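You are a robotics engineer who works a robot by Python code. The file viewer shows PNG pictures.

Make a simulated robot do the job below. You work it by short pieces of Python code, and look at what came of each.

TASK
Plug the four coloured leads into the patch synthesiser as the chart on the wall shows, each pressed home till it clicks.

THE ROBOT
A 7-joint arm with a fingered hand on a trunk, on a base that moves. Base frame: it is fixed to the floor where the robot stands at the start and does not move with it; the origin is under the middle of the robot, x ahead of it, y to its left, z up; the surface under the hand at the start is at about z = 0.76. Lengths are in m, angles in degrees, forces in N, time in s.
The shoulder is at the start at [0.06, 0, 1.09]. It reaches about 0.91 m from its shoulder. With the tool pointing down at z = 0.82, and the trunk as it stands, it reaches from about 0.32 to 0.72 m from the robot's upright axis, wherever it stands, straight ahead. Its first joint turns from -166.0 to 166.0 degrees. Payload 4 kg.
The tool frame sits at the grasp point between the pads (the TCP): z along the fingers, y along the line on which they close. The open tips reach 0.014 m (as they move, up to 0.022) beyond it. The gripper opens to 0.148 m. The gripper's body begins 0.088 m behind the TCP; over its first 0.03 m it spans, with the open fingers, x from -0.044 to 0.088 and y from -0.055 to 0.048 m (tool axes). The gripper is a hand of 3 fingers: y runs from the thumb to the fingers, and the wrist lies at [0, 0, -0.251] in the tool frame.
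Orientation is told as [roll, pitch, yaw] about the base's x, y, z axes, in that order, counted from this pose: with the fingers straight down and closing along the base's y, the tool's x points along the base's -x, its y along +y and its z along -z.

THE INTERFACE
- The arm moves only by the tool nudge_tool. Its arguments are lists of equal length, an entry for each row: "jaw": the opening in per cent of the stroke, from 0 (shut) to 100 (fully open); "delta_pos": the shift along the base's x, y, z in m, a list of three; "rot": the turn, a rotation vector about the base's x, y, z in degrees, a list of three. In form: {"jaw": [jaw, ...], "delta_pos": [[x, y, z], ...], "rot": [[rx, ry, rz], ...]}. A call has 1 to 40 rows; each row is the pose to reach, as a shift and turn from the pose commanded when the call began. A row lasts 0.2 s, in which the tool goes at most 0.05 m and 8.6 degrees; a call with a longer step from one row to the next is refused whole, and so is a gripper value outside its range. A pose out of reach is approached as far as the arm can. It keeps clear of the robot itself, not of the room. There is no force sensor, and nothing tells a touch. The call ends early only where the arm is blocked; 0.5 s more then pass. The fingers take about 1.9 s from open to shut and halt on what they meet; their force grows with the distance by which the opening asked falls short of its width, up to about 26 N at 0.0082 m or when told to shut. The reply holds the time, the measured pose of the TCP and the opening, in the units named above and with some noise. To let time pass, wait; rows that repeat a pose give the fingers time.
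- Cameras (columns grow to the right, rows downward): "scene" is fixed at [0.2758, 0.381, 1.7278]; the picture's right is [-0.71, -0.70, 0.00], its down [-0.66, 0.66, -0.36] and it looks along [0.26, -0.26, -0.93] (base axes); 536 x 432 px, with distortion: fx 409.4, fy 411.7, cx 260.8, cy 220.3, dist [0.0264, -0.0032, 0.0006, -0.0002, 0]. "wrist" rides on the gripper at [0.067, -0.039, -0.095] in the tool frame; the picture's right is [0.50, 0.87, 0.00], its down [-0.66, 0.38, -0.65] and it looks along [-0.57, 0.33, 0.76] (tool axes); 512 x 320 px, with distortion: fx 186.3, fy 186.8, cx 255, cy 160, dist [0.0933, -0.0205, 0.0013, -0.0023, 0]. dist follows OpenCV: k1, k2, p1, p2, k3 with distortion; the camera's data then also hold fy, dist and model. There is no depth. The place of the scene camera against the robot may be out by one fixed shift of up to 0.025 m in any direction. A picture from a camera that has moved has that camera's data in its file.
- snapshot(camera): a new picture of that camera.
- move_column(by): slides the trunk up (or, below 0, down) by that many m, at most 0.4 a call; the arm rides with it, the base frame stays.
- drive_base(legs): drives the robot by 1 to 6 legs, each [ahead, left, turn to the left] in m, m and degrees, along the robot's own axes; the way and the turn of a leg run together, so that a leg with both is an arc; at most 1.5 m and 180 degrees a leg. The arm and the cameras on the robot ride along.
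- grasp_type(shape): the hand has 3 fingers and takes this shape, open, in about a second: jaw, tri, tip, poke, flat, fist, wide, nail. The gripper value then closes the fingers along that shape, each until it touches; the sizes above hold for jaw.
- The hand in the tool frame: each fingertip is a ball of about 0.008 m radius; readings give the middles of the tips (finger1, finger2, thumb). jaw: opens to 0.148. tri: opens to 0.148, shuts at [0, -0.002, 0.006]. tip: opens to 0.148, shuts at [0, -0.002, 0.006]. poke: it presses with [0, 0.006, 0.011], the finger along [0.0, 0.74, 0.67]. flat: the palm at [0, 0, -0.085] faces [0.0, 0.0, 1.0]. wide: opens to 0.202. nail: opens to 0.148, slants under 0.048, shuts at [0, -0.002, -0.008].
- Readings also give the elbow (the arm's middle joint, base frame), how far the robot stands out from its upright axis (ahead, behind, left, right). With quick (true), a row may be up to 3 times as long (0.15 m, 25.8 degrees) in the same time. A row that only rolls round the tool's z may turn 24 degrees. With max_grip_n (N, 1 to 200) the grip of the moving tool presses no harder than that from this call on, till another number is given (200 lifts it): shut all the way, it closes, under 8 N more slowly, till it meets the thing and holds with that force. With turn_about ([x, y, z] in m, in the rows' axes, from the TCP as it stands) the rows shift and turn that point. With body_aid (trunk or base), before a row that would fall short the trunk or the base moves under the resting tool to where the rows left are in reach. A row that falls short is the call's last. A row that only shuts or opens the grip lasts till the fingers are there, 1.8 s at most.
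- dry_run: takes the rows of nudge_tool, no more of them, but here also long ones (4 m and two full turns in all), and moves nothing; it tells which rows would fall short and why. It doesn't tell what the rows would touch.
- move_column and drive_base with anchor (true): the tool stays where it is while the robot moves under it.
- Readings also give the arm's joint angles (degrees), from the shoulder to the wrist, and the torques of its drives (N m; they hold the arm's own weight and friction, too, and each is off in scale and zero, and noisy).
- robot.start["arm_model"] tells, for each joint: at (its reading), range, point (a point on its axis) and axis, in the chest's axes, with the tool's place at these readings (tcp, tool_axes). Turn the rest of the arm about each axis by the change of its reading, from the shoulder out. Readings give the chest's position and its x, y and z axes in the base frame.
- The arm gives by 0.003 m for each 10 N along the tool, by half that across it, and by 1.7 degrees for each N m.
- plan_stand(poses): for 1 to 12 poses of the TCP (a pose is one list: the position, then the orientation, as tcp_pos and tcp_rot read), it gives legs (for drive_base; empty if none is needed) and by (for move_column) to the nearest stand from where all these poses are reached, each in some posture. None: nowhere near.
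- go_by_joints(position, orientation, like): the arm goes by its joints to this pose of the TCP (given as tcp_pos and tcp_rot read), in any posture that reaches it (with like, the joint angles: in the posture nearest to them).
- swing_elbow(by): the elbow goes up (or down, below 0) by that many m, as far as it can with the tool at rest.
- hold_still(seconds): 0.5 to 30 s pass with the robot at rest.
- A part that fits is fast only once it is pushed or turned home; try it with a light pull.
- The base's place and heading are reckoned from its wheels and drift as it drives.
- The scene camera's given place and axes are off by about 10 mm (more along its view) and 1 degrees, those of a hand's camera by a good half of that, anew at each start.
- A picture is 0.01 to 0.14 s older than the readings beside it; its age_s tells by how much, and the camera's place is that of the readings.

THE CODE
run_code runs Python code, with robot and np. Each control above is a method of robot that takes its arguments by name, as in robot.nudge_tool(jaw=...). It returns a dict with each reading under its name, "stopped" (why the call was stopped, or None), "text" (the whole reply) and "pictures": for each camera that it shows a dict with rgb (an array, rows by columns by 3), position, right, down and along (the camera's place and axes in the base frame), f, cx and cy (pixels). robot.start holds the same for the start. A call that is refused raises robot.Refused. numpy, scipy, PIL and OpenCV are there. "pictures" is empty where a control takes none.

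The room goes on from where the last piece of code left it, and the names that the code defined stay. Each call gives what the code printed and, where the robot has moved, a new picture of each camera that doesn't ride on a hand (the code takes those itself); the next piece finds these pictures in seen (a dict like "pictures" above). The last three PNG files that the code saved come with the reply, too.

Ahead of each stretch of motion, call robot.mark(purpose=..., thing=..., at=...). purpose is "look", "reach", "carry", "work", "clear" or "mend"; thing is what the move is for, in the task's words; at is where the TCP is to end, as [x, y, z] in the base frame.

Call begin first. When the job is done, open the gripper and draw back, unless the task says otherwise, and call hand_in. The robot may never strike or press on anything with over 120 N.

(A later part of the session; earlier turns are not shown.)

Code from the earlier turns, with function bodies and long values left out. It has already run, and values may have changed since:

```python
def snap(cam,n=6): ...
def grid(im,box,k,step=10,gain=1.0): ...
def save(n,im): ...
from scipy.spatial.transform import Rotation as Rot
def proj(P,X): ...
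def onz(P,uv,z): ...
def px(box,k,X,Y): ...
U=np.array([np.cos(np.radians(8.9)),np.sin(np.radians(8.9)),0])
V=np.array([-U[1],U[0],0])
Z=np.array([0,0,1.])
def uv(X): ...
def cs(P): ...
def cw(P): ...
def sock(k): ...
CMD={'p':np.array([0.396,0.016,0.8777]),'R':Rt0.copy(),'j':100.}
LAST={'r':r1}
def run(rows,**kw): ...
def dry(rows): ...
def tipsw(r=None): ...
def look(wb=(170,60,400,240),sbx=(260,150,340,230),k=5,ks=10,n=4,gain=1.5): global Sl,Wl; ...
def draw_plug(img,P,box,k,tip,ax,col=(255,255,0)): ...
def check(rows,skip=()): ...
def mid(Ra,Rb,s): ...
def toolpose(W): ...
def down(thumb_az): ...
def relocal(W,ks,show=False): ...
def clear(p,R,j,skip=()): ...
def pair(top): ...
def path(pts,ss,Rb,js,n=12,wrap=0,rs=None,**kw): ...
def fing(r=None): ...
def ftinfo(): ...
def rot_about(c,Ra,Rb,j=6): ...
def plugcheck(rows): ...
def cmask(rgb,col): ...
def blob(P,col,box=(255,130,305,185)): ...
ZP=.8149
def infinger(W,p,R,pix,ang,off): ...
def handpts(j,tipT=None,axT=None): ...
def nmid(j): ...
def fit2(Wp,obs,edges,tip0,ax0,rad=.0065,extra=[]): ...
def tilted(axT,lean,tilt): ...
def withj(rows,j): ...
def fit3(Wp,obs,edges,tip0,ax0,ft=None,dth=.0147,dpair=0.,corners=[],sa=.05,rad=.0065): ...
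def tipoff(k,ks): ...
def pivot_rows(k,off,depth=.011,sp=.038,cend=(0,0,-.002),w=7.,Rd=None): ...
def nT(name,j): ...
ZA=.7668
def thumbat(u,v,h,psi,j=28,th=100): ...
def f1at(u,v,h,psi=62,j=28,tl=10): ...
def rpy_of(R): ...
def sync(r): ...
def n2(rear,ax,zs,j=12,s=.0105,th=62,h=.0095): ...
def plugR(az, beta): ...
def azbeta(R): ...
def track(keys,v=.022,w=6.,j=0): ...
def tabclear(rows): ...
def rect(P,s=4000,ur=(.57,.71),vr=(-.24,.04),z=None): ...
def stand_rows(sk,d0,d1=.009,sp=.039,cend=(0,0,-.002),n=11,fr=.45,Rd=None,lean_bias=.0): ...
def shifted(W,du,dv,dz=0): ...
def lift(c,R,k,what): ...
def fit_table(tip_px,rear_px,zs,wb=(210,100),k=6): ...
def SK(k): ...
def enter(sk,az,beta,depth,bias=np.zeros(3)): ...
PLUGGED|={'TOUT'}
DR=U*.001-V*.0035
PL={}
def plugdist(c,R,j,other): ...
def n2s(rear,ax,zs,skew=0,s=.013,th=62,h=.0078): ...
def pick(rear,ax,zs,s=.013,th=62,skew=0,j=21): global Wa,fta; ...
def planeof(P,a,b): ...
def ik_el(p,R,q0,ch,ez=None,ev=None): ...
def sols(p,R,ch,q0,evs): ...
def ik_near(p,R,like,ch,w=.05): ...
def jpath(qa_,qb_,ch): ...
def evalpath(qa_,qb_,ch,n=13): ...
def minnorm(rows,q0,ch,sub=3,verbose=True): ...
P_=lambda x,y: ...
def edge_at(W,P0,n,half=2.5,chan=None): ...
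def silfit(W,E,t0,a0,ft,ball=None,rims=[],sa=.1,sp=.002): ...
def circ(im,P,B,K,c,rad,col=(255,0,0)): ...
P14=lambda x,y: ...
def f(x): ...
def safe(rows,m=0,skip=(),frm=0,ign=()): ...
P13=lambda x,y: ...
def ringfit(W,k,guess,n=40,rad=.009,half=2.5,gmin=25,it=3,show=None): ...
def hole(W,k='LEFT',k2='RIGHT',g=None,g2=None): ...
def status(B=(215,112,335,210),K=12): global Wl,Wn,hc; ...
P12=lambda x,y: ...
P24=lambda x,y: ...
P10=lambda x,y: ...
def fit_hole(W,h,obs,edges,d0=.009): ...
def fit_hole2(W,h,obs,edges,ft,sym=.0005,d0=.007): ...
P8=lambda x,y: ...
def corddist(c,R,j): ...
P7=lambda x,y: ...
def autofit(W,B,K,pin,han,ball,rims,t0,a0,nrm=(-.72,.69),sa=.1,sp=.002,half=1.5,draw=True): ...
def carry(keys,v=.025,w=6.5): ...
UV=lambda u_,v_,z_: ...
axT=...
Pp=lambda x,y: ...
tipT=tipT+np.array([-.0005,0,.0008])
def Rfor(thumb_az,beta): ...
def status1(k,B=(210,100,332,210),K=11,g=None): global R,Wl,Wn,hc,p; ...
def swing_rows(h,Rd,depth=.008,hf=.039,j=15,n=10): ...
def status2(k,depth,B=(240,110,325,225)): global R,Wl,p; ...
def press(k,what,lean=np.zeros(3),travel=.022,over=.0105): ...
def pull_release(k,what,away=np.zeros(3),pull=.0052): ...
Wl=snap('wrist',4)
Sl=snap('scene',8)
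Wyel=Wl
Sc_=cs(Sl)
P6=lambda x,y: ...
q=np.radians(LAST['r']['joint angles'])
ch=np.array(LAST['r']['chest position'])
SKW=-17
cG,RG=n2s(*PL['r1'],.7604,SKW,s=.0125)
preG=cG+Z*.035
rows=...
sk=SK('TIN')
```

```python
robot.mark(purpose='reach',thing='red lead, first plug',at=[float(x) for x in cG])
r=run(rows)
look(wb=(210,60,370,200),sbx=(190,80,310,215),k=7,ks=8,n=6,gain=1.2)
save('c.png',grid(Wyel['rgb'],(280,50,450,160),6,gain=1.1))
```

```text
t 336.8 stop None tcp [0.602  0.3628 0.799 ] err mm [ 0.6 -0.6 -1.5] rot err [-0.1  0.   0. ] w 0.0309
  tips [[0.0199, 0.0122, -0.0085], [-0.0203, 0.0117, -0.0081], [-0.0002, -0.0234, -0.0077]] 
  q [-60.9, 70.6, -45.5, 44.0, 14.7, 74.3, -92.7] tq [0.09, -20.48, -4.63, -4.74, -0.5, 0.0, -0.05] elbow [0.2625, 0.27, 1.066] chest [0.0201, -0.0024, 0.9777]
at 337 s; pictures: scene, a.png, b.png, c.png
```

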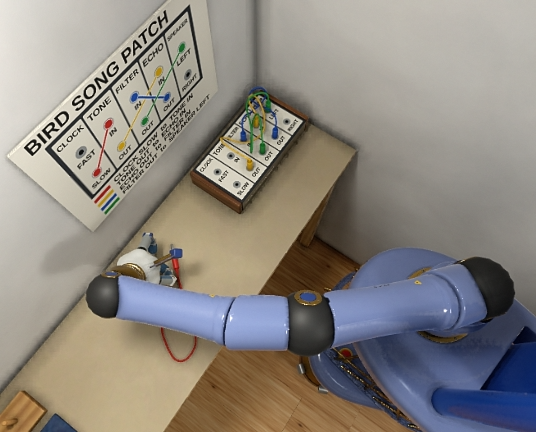

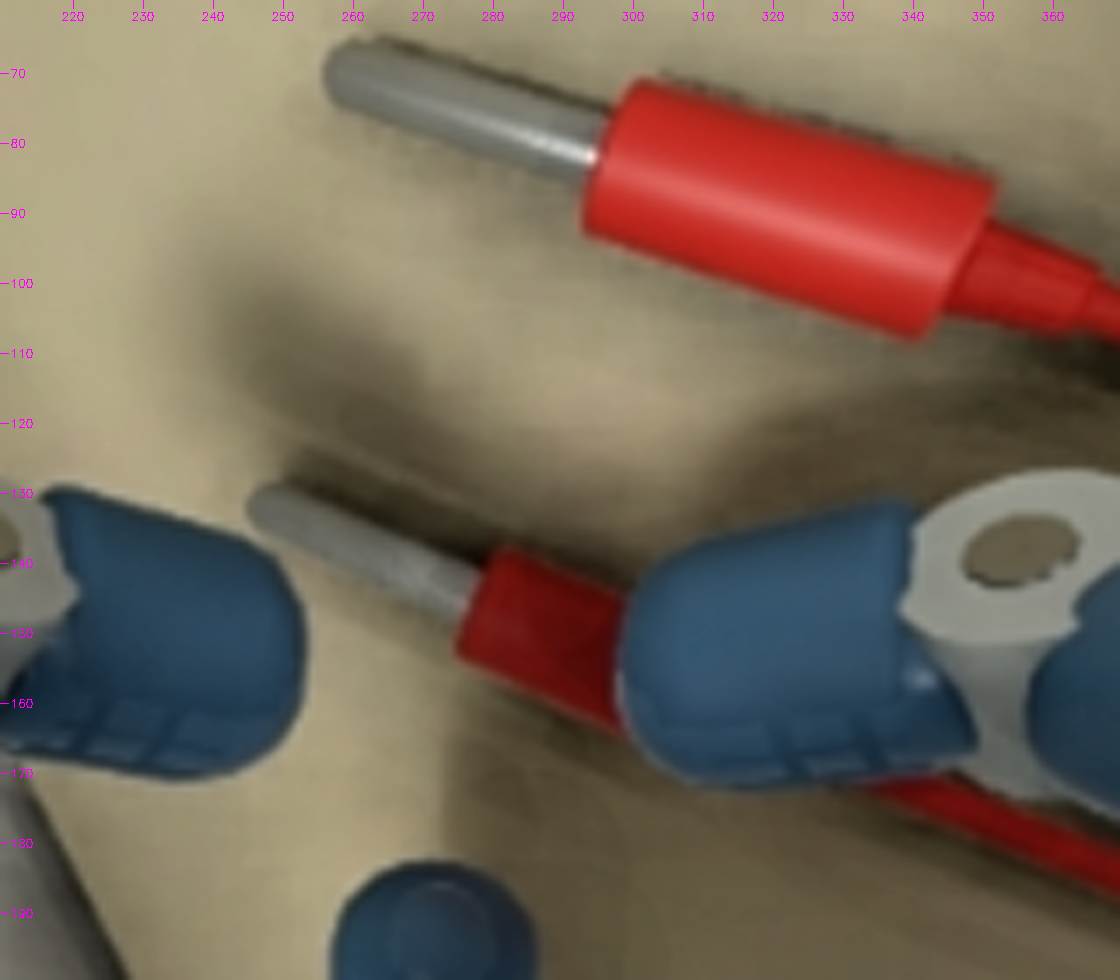

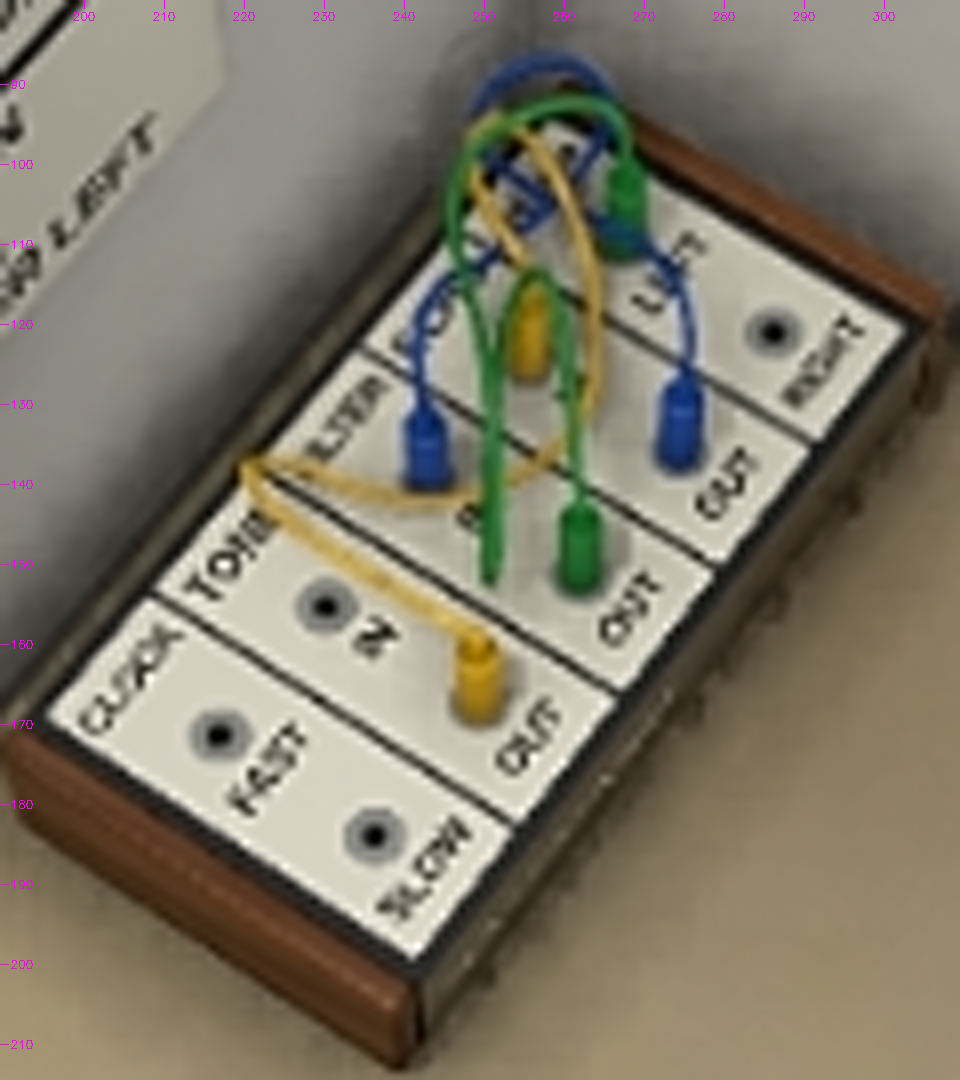

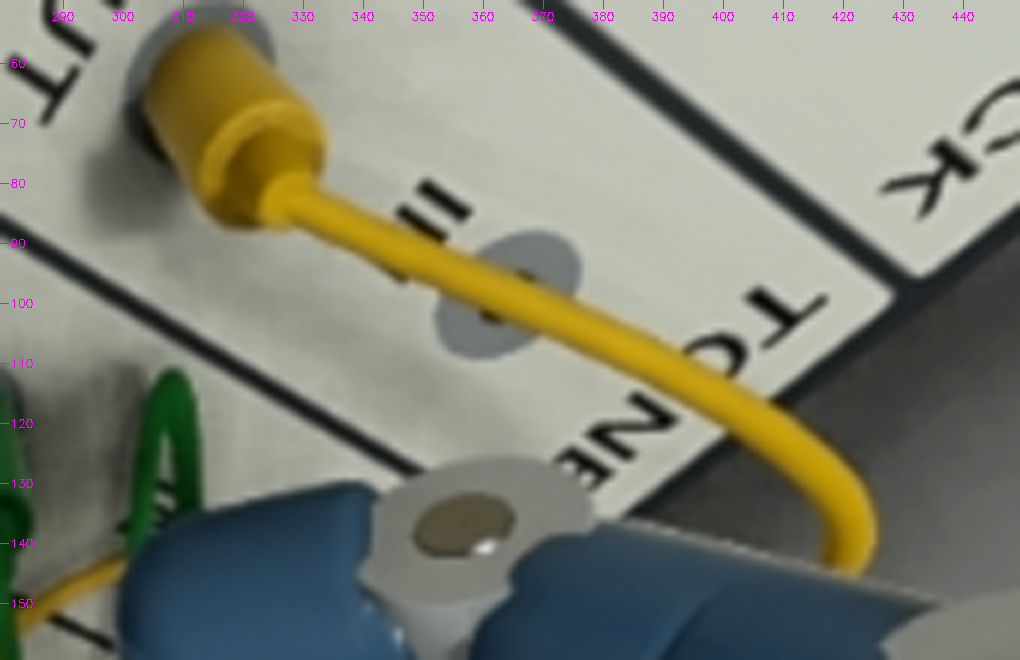

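```python
Sc_=cs(Sl);Cy,sh_=relocal(Wyel,['FAST','RIGHT'],False)
Ps=np.array([px((190,80),8,*a) for a in [(470,628),(400,590),(330,548),(275,513),(248,470)]])
def polyd(q_,Ps):
    d=[]
    for a,b in zip(Ps[:-1],Ps[1:]):
        s=np.clip((q_-a)@(b-a)/((b-a)@(b-a)),0,1);d.append(np.linalg.norm(q_-a-s*(b-a)))
    return min(d)
for a in [(295,195),(420,255),(550,315),(680,380),(780,440),(845,500)]:
    e=px((280,50),6,*a);zs=np.arange(.825,.90,.0005);X=np.array([onz(Cy,e,z_)[0] for z_ in zs]);dd=np.array([polyd(q_,Ps) for q_ in proj(Sc_,X)]);i=dd.argmin()
    ok=dd<dd[i]+.3;print((uv(X[i]-sock('TIN'))*1000).round(1),'range z',(zs[ok].min()-ZP).round(3),(zs[ok].max()-ZP).round(3),dd[i].round(2))
C=cw(Wl);P7=lambda x,y:px((210,60),7,x,y)
for nm_,(bl,fr) in {'r1':((275,508),(477,601)),'r2':((355,73),(611,155))}.items():
    b_=onz(C,P7(*bl),ZA)[0];f_=onz(C,P7(*fr),ZA)[0];a=(b_-f_)/np.linalg.norm(b_-f_)
    print(nm_,uv(f_).round(4),np.linalg.norm(b_-f_).round(4),np.degrees(np.arctan2(a[1],a[0])).round(1),'moved',(uv(f_-a*.032-PL[nm_][0])*1000).round(1));PL[nm_]=(f_-a*.032,a)
p,R=toolpose(Wl);print('pic-cmd',(uv(p-CMD['p'])*1000).round(1))
im=grid(Wl['rgb'],(210,60,370,200),7,gain=1.3)
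for nm_ in ('r1','r2'): draw_plug(im,C,(210,60),7,PL[nm_][0]+PL[nm_][1]*.062,PL[nm_][1])
save('a.png',im)
print([(s_,plugdist(*n2s(*PL['r1'],.7604,s_,s=.0125),20,PL['r2'])) for s_ in (-18,-16,-14,-12)])
```

```text
FAST off mm 0.9 -3.5 dia 7.3
RIGHT off mm 0.6 -3.4 dia 6.9
cam shift mm [-1.3  3.   0.1] [0.04 0.02 0.07] res 0.09
[-57.6   0.4  41.1] range z 0.035 0.047 1.34
[-46.5   3.   49.1] range z 0.047 0.051 0.02
[-32.2   5.1  51.6] range z 0.05 0.054 0.0
[-17.6   6.9  54.6] range z 0.053 0.057 0.03
[-3.8  7.5 55.6] range z 0.054 0.058 0.01
[11.2  6.1 53.6] range z 0.053 0.055 0.06
r1 [0.6584 0.2631 0.7668] 0.0264 -33.1 moved [-0.7  0.9  0. ]
r2 [0.6296 0.226  0.7668] 0.0268 -30.8 moved [-1.3  0.1  0. ]
pic-cmd [ 0.8 -1.5 -1.4]
[(-18, np.float64(7.0)), (-16, np.float64(5.7)), (-14, np.float64(4.5)), (-12, np.float64(3.3))]
at 337 s; pictures: a.png
```

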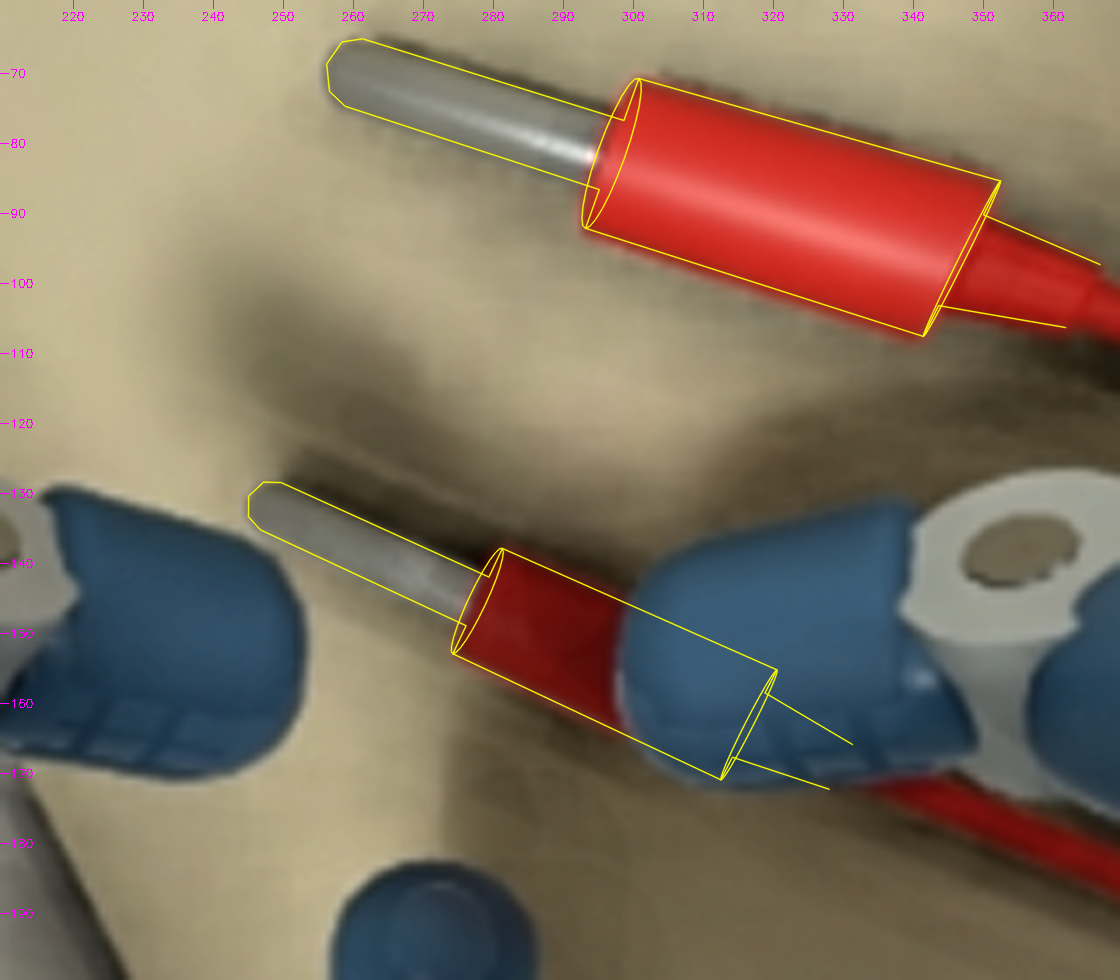

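```python
cB,RB=n2s(*PL['r1'],.7603,-15,s=.0122);cB=cB-(p-CMD['p'])*np.array([.6,.6,0])
R0_=CMD['R']
rows=[(cB+Z*h,mid(R0_,RB,f_),20) for h,f_ in ((.026,.5),(.015,1),(.007,1),(.002,1),(0,1))]
robot.mark(purpose='reach',thing='red lead, first plug',at=[float(x) for x in cB])
r=run(rows);fing();print((tipsw()[:,2]-.7605).round(4))
r=run([(cB,RB,0)],max_grip_n=5);fing();print((tipsw()[:,2]-.7605).round(4))
Wa=snap('wrist',3);fta=np.array(r['fingertips']);save('c.png',grid(Wa['rgb'],(210,100,370,230),6,gain=1.4))
rr_=np.hypot(fta[:,0],fta[:,1])
if rr_[:2].mean()>.0128:
    lift(cB,RB,'TIN','red lead, first plug to TONE IN')
    Wn=snap('wrist',10);Wl=Wn;B=(215,110,335,205);save('a.png',grid(Wn['rgb'],B,12,gain=1.6))
```

```text
t 338.2 stop None tcp [0.6002 0.3649 0.7671] err mm [ 0.2 -0.4  1.7] rot err [-0.2 -0.1 -0.4] w 0.0308
  tips [[0.0192, 0.0107, -0.0092], [-0.0197, 0.0109, -0.0093], [-0.0002, -0.0234, -0.0077]] 
  q [-61.6, 72.3, -44.3, 46.6, 14.5, 69.8, -92.4] tq [0.21, -18.51, -3.32, -2.89, -0.13, 0.05, -0.11] elbow [0.2588, 0.2731, 1.0562] chest [0.0198, -0.0018, 0.9775]
t 338.2 w 0.0308 r [22.  22.5 23.4] z [-9.2 -9.3 -7.7] y [10.7 10.9]
[0.0097 0.0096 0.0244]
t 339.5 stop None tcp [0.5994 0.3656 0.7652] err mm [-0.6  0.3 -0.2] rot err [-0.1 -0.1 -0.4] w 0.0166
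  tips [[0.0128, 0.0056, -0.0102], [-0.0143, 0.0067, -0.0088], [0.0008, -0.0158, -0.0089]] 
  q [-61.7, 72.3, -44.2, 47.0, 14.5, 69.5, -92.3] tq [-0.24, -20.05, -4.24, -4.1, -0.29, 0.14, -0.07] elbow [0.2578, 0.2747, 1.0529] chest [0.02, -0.0017, 0.9774]
t 339.5 w 0.0166 r [14.  15.8 15.8] z [-10.2  -8.8  -8.9] y [5.6 6.7]
[0.011  0.0093 0.02  ]
t 340.7 stop None tcp [0.6005 0.3658 0.7881] err mm [ 0.5  0.5 -0.3] rot err [-0.1 -0.1 -0.4] w 0.0146
  tips [[0.0133, 0.0064, -0.008], [-0.0143, 0.0064, -0.0079], [0.0002, -0.0163, -0.0082]] 
  q [-62.3, 71.4, -47.0, 46.3, 16.7, 71.6, -94.0] tq [0.29, -20.82, -4.82, -4.53, -0.66, 0.04, -0.07] elbow [0.2575, 0.2724, 1.0654] chest [0.0193, -0.0015, 0.9805]
t 340.7 w 0.0146 r [14.8 15.7 16.3] z [-8.  -7.9 -8.2] y [6.4 6.4]
at 341 s; pictures: scene, c.png, a.png
```

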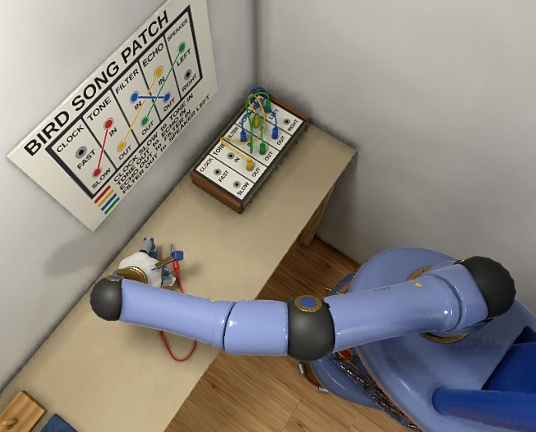

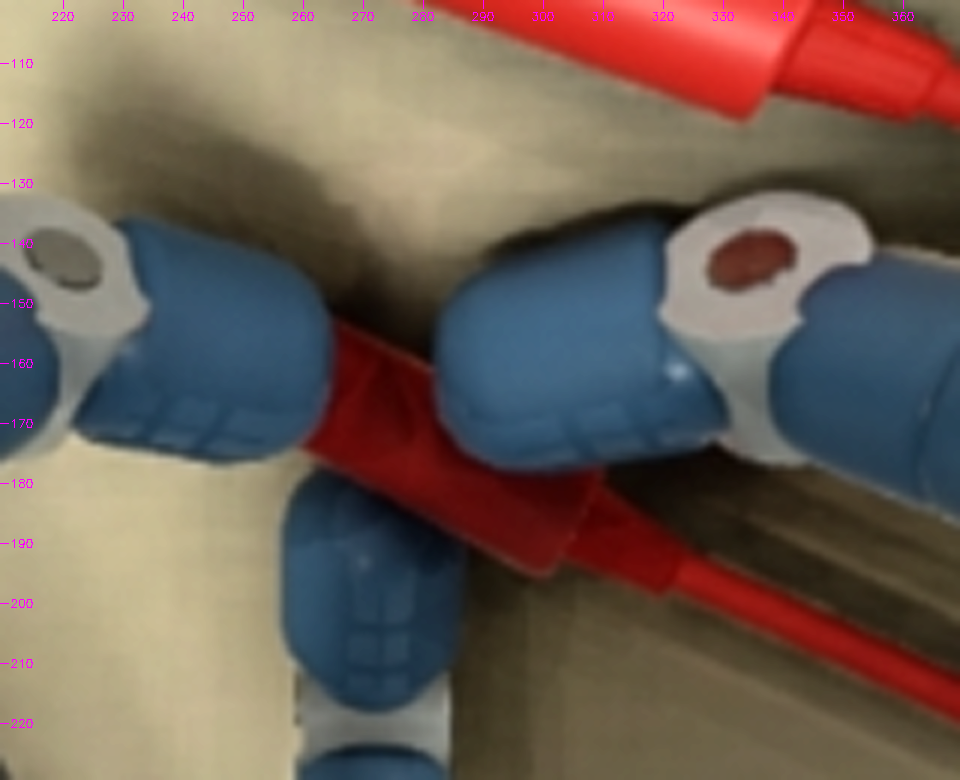

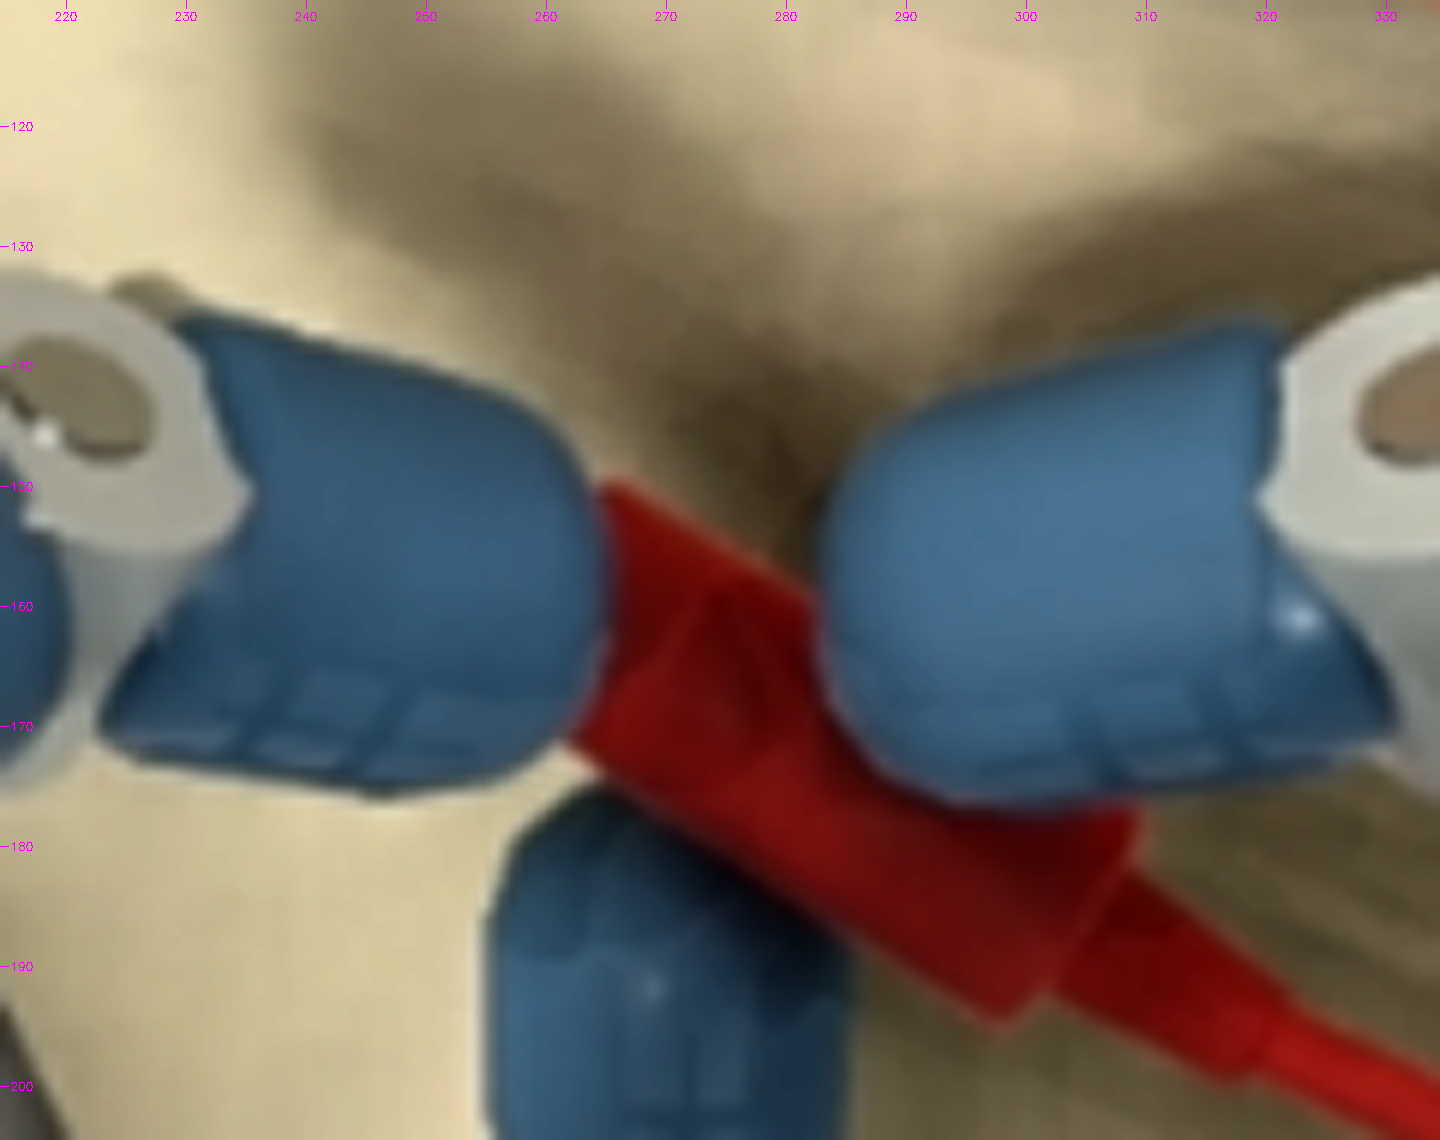

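```python
p,R=toolpose(Wa);t0_=R.T@(PL['r1'][0]+PL['r1'][1]*.062-p);a0_=R.T@PL['r1'][1];print(t0_,a0_)
tipT,axT=autofit(Wn,B,12,[],[(670,505),(720,535),(790,580),(582,757),(880,955),(920,980),(960,1006)],[(145,272),(115,285),(180,290)],[((600,500),.030,.0065,.0006),((1090,905),.0616,.0065,.0003)],t0_,a0_,nrm=(-.55,.83),sa=.1,sp=.002)
print(azbeta(CMD['R']))
sk=SK('TIN');Ri,AZ=Rfor(125,80);print(AZ)
safe([(sk-Z*.005-Ri@tipT,Ri,8)],-20)
```

```text
[-0.014  -0.0332  0.0167] [-0.2666 -0.8499  0.4545]
[(0.79, 31), (0.98, 24), (-0.32, 18), (0.07, 90), (-0.49, 19), (-0.37, 21), (-0.51, 25)]
tip [-0.0092 -0.0324  0.0175] ax [-0.1922 -0.8425  0.5033] res [-0.3 -0.8  4.   1.6  0.4  0.5 -0.1  0.6 -0.4 -0.4  1.2 -0.5 -0.9] sd [0.4 0.3 0.6] moved [4.8 0.8 0.8]
dist [13.3 14.1 14.4] s [49.9 44.5 28.3]
(np.float64(-36.982597082239934), np.float64(2.798401067002213))
144.5
rows 1 {'table': (61, 0, 15), 'back': (46, 0, 3), 'right': (194, 0, 9), 'box': (7, 0, 15), 'FIN': (18, 0, 7), 'LEFT': (121, 0, 7), 'EIN': (67, 0, 7), 'FOUT': (22, 0, 9), 'EOUT': (66, 0, 9), 'TOUT': (27, 0, 8)}
at 341 s; pictures: a.png
```

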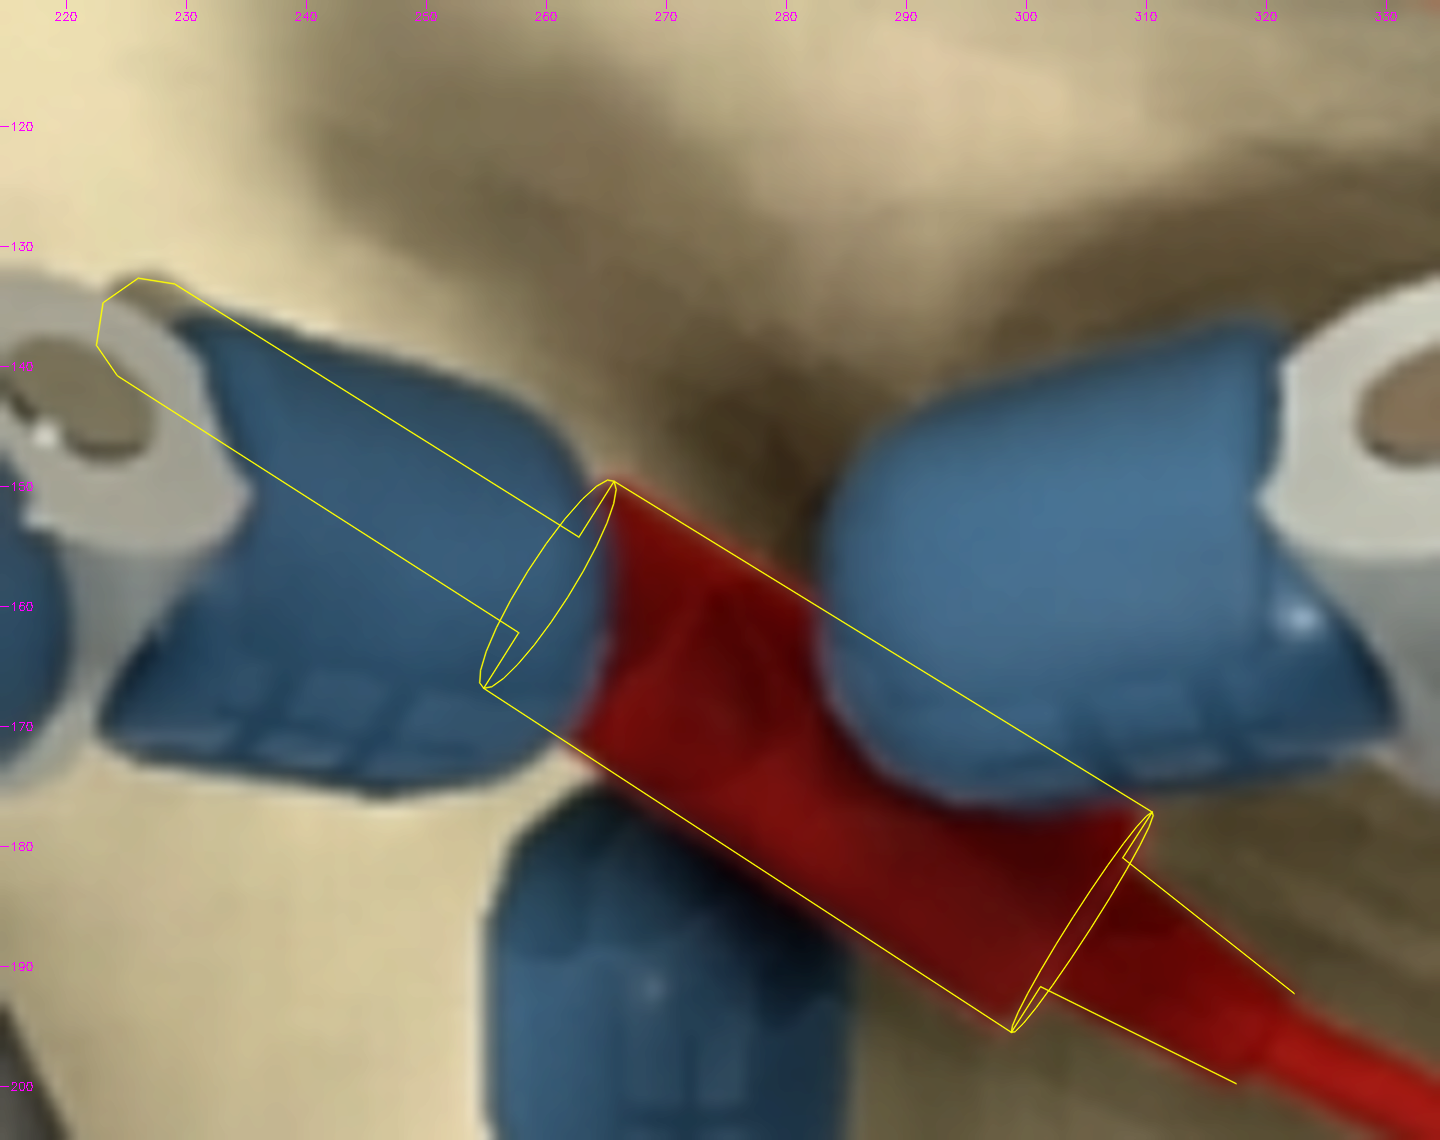

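```python
AZ=AZ-360
Ri=plugR(AZ,79);ti=sk+V*.040+Z*.014-Ri@tipT;print(uv(ti))
q=np.radians(LAST['r']['joint angles']);ch=np.array(LAST['r']['chest position'])
rows=carry([(UV(.625,.255,.86),-70,16),(UV(.615,.205,.91),-130,36),(UV(.625,.14,.92),-190,58),(UV(.650,.065,.897),AZ,74),(ti,AZ,79)],v=.025,w=7.6)
safe(rows,8,frm=1);plugcheck(rows);dry(rows);o=minnorm(rows,q,ch,sub=2)
print(np.degrees(np.abs(np.diff([a for a,b in o],axis=0)).max(0)).round(1))
```

```text
[ 0.668  -0.0107  0.8657]
max turn 9.2 roll fix 6.0
rows 31 {'table': (32, 0, 0), 'back': (47, 30, 3), 'right': (234, 30, 9), 'box': (28, 30, 15), 'FIN': (60, 30, 7), 'LEFT': (165, 30, 7), 'EIN': (112, 30, 7), 'FOUT': (64, 30, 9), 'EOUT': (110, 30, 9), 'TOUT': (31, 30, 8)}
plug clearance [29, 44, 59, 72, 83, 90, 97, 103, 109, 114, 118, 121, 124, 125, 126, 126, 127, 127, 127, 127, 125, 119, 111, 98, 79, 60, 43, 33, 23, 15, 11]
every row is in reach
fingertips at the last pose, as now bent (base frame): [[0.669, 0.101, 0.877], [0.65, 0.082, 0.872], [0.651, 0.105, 0.858]]
   [-61.  71. -47.  45.  17.  74. -93.] [0.298 0.229 1.068]
   [-54.  69. -46.  34.  24.  90. -78.] [0.324 0.198 1.077]
   [-50.  66. -44.  34.  30.  95. -62.] [0.335 0.174 1.096]
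   [-51.  58. -46.  47.  36.  90. -48.] [0.319 0.165 1.137]
   [-55.  50. -50.  63.  40.  80. -35.] [0.289 0.164 1.177]
   [-62.  45. -57.  78.  44.  69. -21.] [0.254 0.169 1.205]
   [-71.  44. -65.  87.  46.  58.  -4.] [0.223 0.186 1.213]
   [-79.  48. -75.  93.  47.  51.  15.] [0.2   0.216 1.198]
   [-82.  62. -84.  95.  47.  48.  38.] [0.198 0.262 1.136]
   [-79.  70. -84.  97.  49.  40.  44.] [0.221 0.272 1.093]
   [-74.  69. -80. 101.  52.  30.  38.] [0.245 0.259 1.093]
   [-74.  69. -80. 101.  52.  30.  38.] [0.245 0.259 1.093]
[2.9 6.  3.3 5.4 2.3 5.8 8.6]
at 341 s; pictures: scene
```

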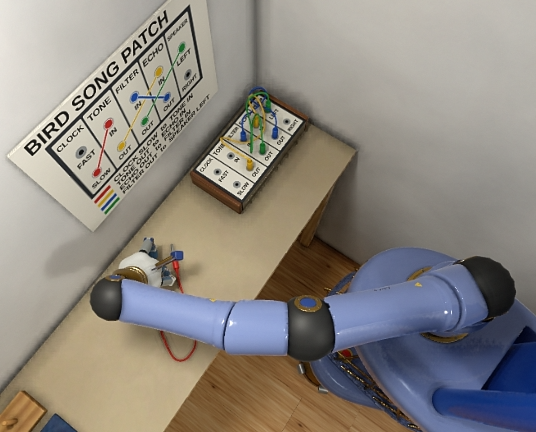

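```python
rows=carry([(UV(.625,.255,.86),-70,16),(UV(.615,.205,.91),-130,36),(UV(.625,.14,.92),-190,58),(UV(.650,.065,.897),AZ,74),(ti,AZ,79)],v=.025,w=6.8)
safe(rows,8,frm=1)
robot.mark(purpose='carry',thing='red lead, first plug to TONE IN',at=[float(x) for x in sk+Z*.035])
r=run(rows);fing()
Wn=snap('wrist',10);Wl=Wn;B=(205,100,335,210);save('a.png',grid(Wn['rgb'],B,11,gain=1.6));save('b.png',grid(Wn['rgb'],(0,0,512,320),2,step=40,gain=1.2))
```

```text
max turn 8.4 roll fix 6.0
rows 34 {'table': (31, 0, 0), 'back': (47, 33, 3), 'right': (234, 33, 9), 'box': (28, 33, 15), 'FIN': (60, 33, 7), 'LEFT': (165, 33, 7), 'EIN': (112, 33, 7), 'FOUT': (64, 33, 9), 'EOUT': (110, 33, 9), 'TOUT': (31, 33, 8)}
t 348.1 stop None tcp [0.6622 0.0908 0.8654] err mm [ 0.6 -2.  -0.3] rot err [0.  0.1 0.1] w 0.0146
  tips [[0.0131, 0.0059, -0.0098], [-0.0132, 0.0058, -0.0092], [-0.0002, -0.0152, -0.0078]] 
  q [-73.6, 68.0, -78.8, 100.6, 49.2, 29.4, 39.9] tq [-0.22, -15.23, -8.9, -2.12, -0.27, -0.72, 0.0] elbow [0.2014, 0.2894, 1.0951] chest [0.0203, -0.0034, 0.9797]
t 348.1 w 0.0146 r [14.4 14.4 15.2] z [-9.8 -9.2 -7.8] y [5.9 5.8]
at 348 s; pictures: scene, a.png, b.png
```

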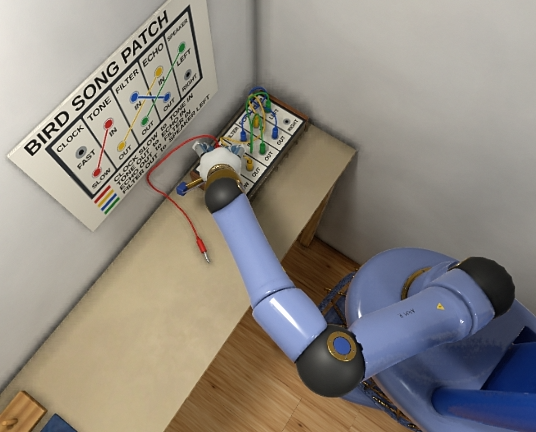

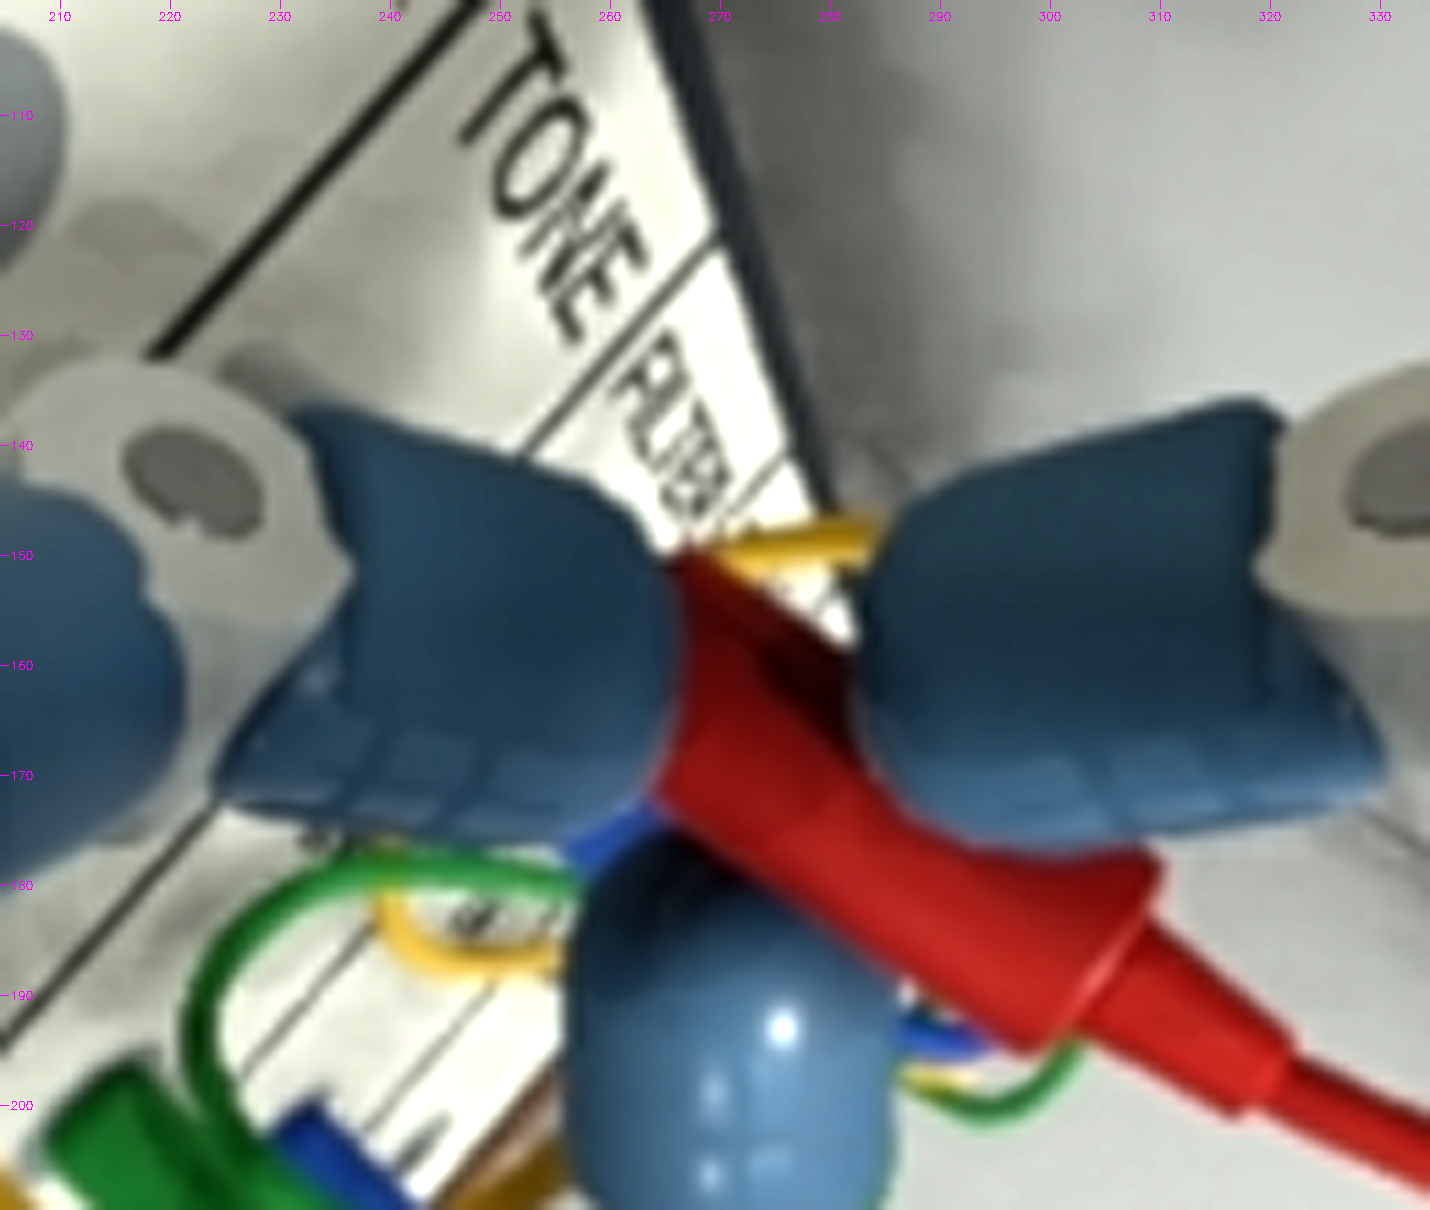

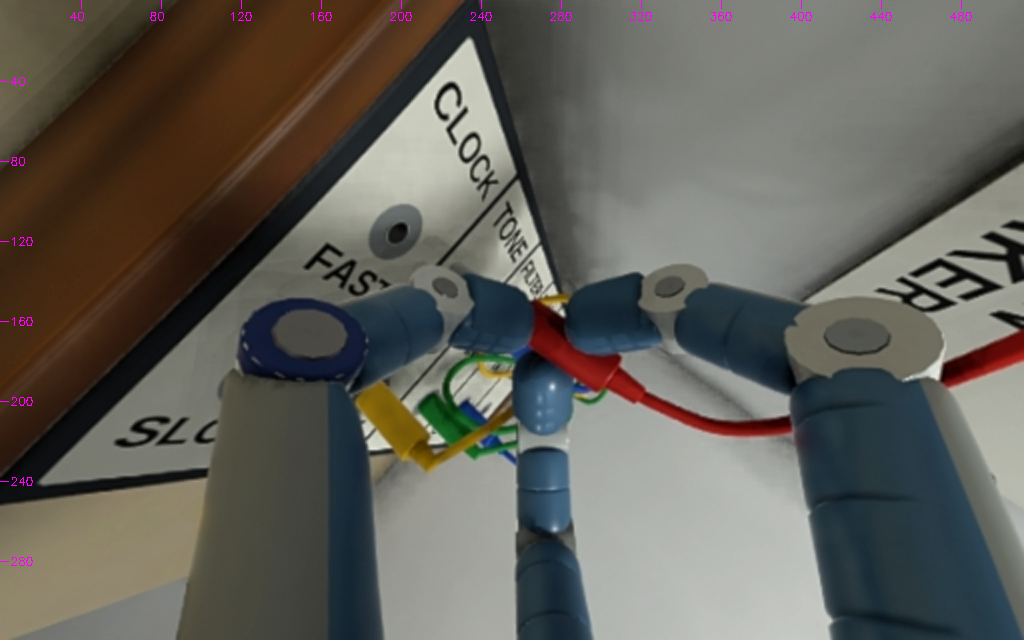

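```python
t_old,a_old=tipT.copy(),axT.copy()
tipT,axT=autofit(Wn,B,11,[(310,370)],[(790,606),(815,622),(835,637),(912,985),(960,1017),(1148,847)],[(222,362),(260,343),(240,348)],[((697,552),.030,.0064,.0008),((1110,960),.0616,.0065,.0003)],t_old,a_old,nrm=(-.55,.83),sa=.1,sp=.002)
cF,rF,pts=ringfit(Wn,'FAST',SK('FAST'),rad=.0096,half=3.5)
p,R=toolpose(Wn);C=cw(Wn);hF=C['position']+(cF-C['position'])*(.5+.5*.00955/rF);hc=hF-V*.054
print('TIN',uv(hc),uv(SK('TIN')),'ball-hole',(uv(p+R@(tipT-axT*.003)-hc)*1000).round(1),'axis',uv(R@axT).round(3),'pic-cmd',(uv(p-CMD['p'])*1000).round(1),azbeta(CMD['R']))
for b_ in (80,82,84,86):
    Ri,a_=Rfor(125,b_);print(b_,{k:(round(v[0]*1000,1),v[1]) for k,v in clear(sk-Z*.006-Ri@tipT,Ri,9).items() if v[0]<.03})
```

```text
[(0.04, 19), (0.15, 128), (0.28, 131), (0.2, 157), (-0.15, 73), (0.72, 52), (0.3, 76)]
tip [-0.0076 -0.0318  0.0181] ax [-0.1775 -0.8213  0.5422] res [-1.8  2.   1.7  1.5  0.1  2.9  0.1  0.1  0.  -0.   1.  -0.2 -1.9] sd [0.3 0.3 0.5] moved [1.6 0.6 0.5]
dist [12.3 13.9 12.7] s [49.8 44.7 29. ]
FAST n 40 centre uv [0.6599 0.0086 0.8149] r 9.51 rms 0.1
TIN [ 0.6599 -0.0456  0.8147] [ 0.6604 -0.0457  0.8149] ball-hole [ 3.9 39.1 15.6] axis [-0.096  0.111 -0.989] pic-cmd [ 1.3 -0.9 -1.9] (np.float64(140.75030831280998), np.float64(81.60271182241985))
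80 {'box': (np.float64(6.4), 13), 'FIN': (np.float64(16.6), 7), 'FOUT': (np.float64(20.9), 9), 'TOUT': (np.float64(27.2), 8)}
82 {'box': (np.float64(5.5), 13), 'FIN': (np.float64(18.0), 7), 'FOUT': (np.float64(20.8), 9), 'TOUT': (np.float64(25.7), 8)}
84 {'box': (np.float64(3.7), 15), 'FIN': (np.float64(19.6), 7), 'FOUT': (np.float64(20.9), 9), 'TOUT': (np.float64(23.8), 8)}
86 {'box': (np.float64(1.4), 15), 'FIN': (np.float64(20.9), 7), 'FOUT': (np.float64(20.8), 9), 'TOUT': (np.float64(22.3), 8)}
at 348 s; pictures: a.png
```

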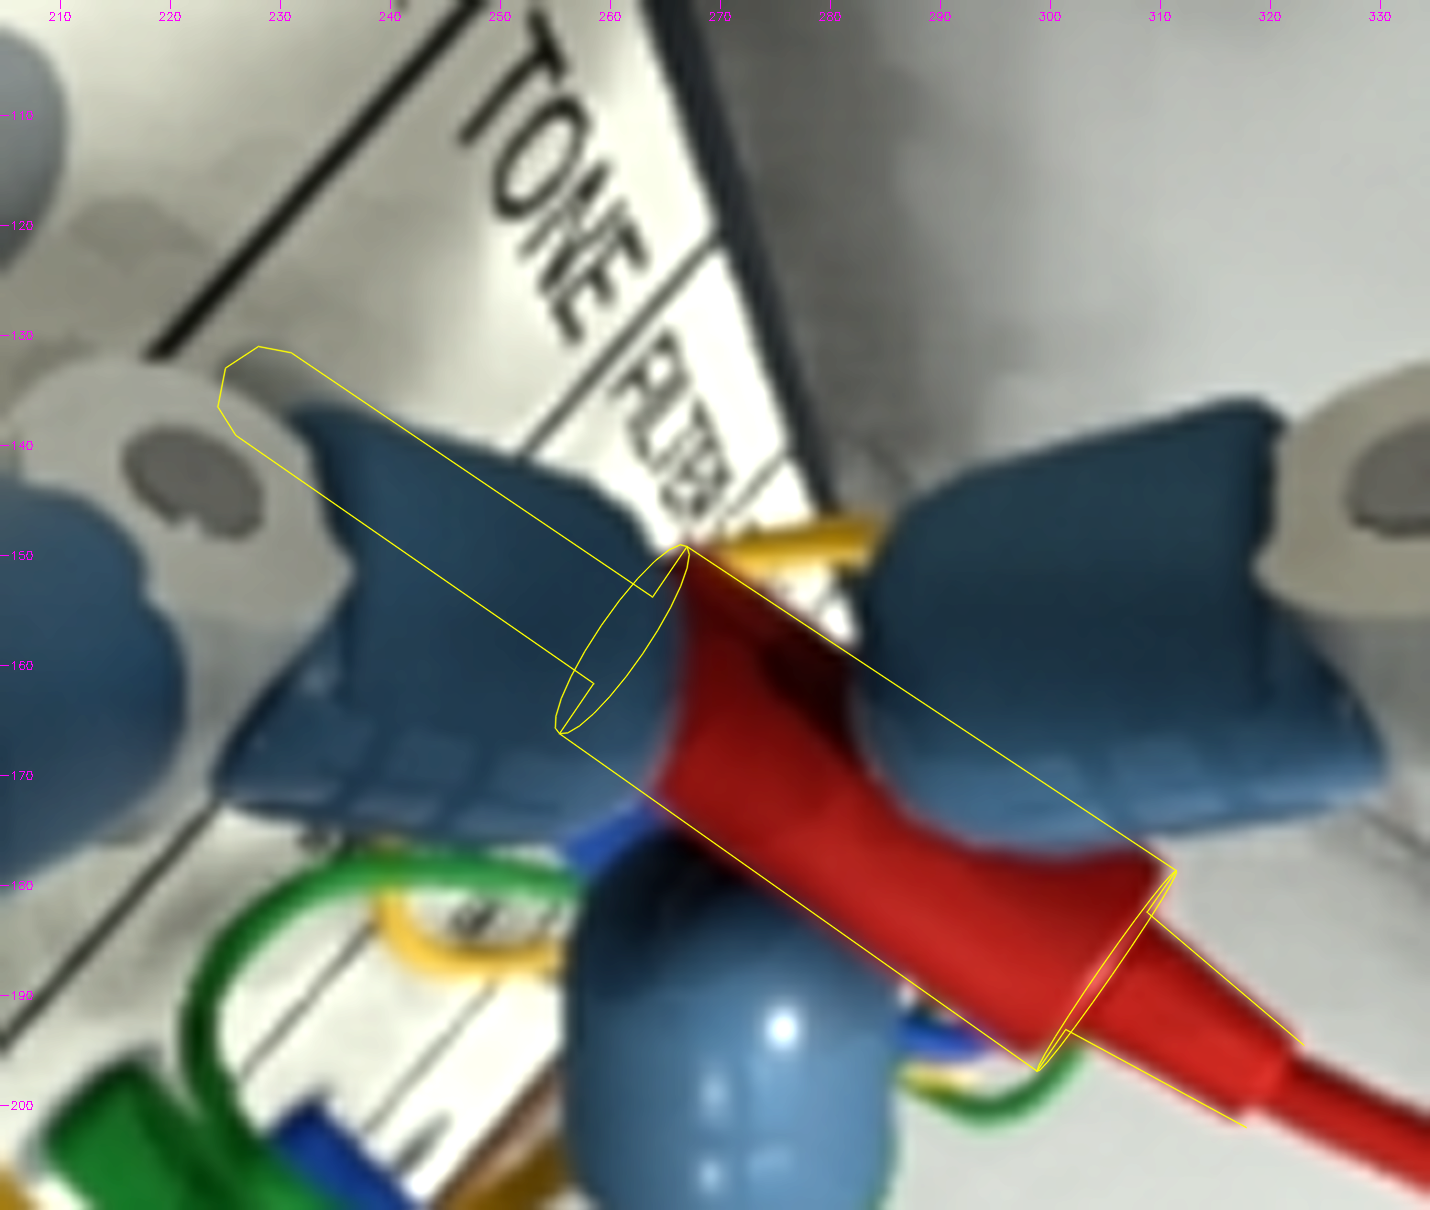

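```python
tipT=tipT+np.array([-.0005,0,.0008]);ballT=tipT-axT*.003
sk=hc-(p-CMD['p'])*.6;print(uv(sk))
Ri,AZ=Rfor(125,84.5);print(np.degrees(Rot.from_matrix(Ri@CMD['R'].T).as_rotvec()).round(1))
b0_=CMD['p']+CMD['R']@ballT;b1_=sk+Z*.0057-U*.0002-V*.0003
rows=[]
for f_,g_ in ((.12,.4),(.35,.85),(.62,1),(.87,1),(1,1)):
    R_=mid(CMD['R'],Ri,g_);b=b0_+(b1_-b0_)*np.array([f_,f_,g_]);rows.append((b-R_@ballT,R_,0))
safe([(a,b,9) for a,b,_ in rows],5)
r=run(rows);fing()
status1('TIN',B=(205,100,335,210))
save('c.png',grid(Wn['rgb'],(0,0,512,320),2,step=40,gain=1.2))
```

```text
[ 0.6591 -0.0451  0.8159]
[-2.1 -2.  -0.1]
rows 5 {'table': (68, 2, 15), 'back': (47, 0, 3), 'right': (197, 4, 9), 'box': (13, 2, 15), 'FIN': (25, 4, 7), 'LEFT': (124, 4, 7), 'EIN': (72, 4, 7), 'FOUT': (27, 4, 8), 'EOUT': (72, 4, 9), 'TOUT': (20, 1, 8)}
t 349.6 stop None tcp [0.6622 0.0532 0.8553] err mm [-0.8 -1.8 -0.7] rot err [-0.   0.   0.1] w 0.0143
  tips [[0.0131, 0.0059, -0.0098], [-0.0138, 0.0069, -0.0094], [-0.0002, -0.0153, -0.009]] 
  q [-71.6, 66.9, -76.2, 105.5, 52.4, 21.1, 34.1] tq [0.52, -14.58, -8.58, -2.31, -0.17, -0.92, -0.1] elbow [0.2144, 0.2855, 1.1017] chest [0.0203, -0.0033, 0.9792]
t 349.6 w 0.0143 r [14.4 15.4 15.3] z [-9.8 -9.4 -9. ] y [5.9 6.9]
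TIN n 26 centre uv [ 0.6597 -0.0471  0.8149] r 9.64 rms 0.2
hole [ 0.6597 -0.0466  0.8152] ball-hole [-1.3  0.1  5.9] pic-cmd [-0.5 -1.1 -0.4]
at 350 s; pictures: scene, a.png, b.png, c.png
```

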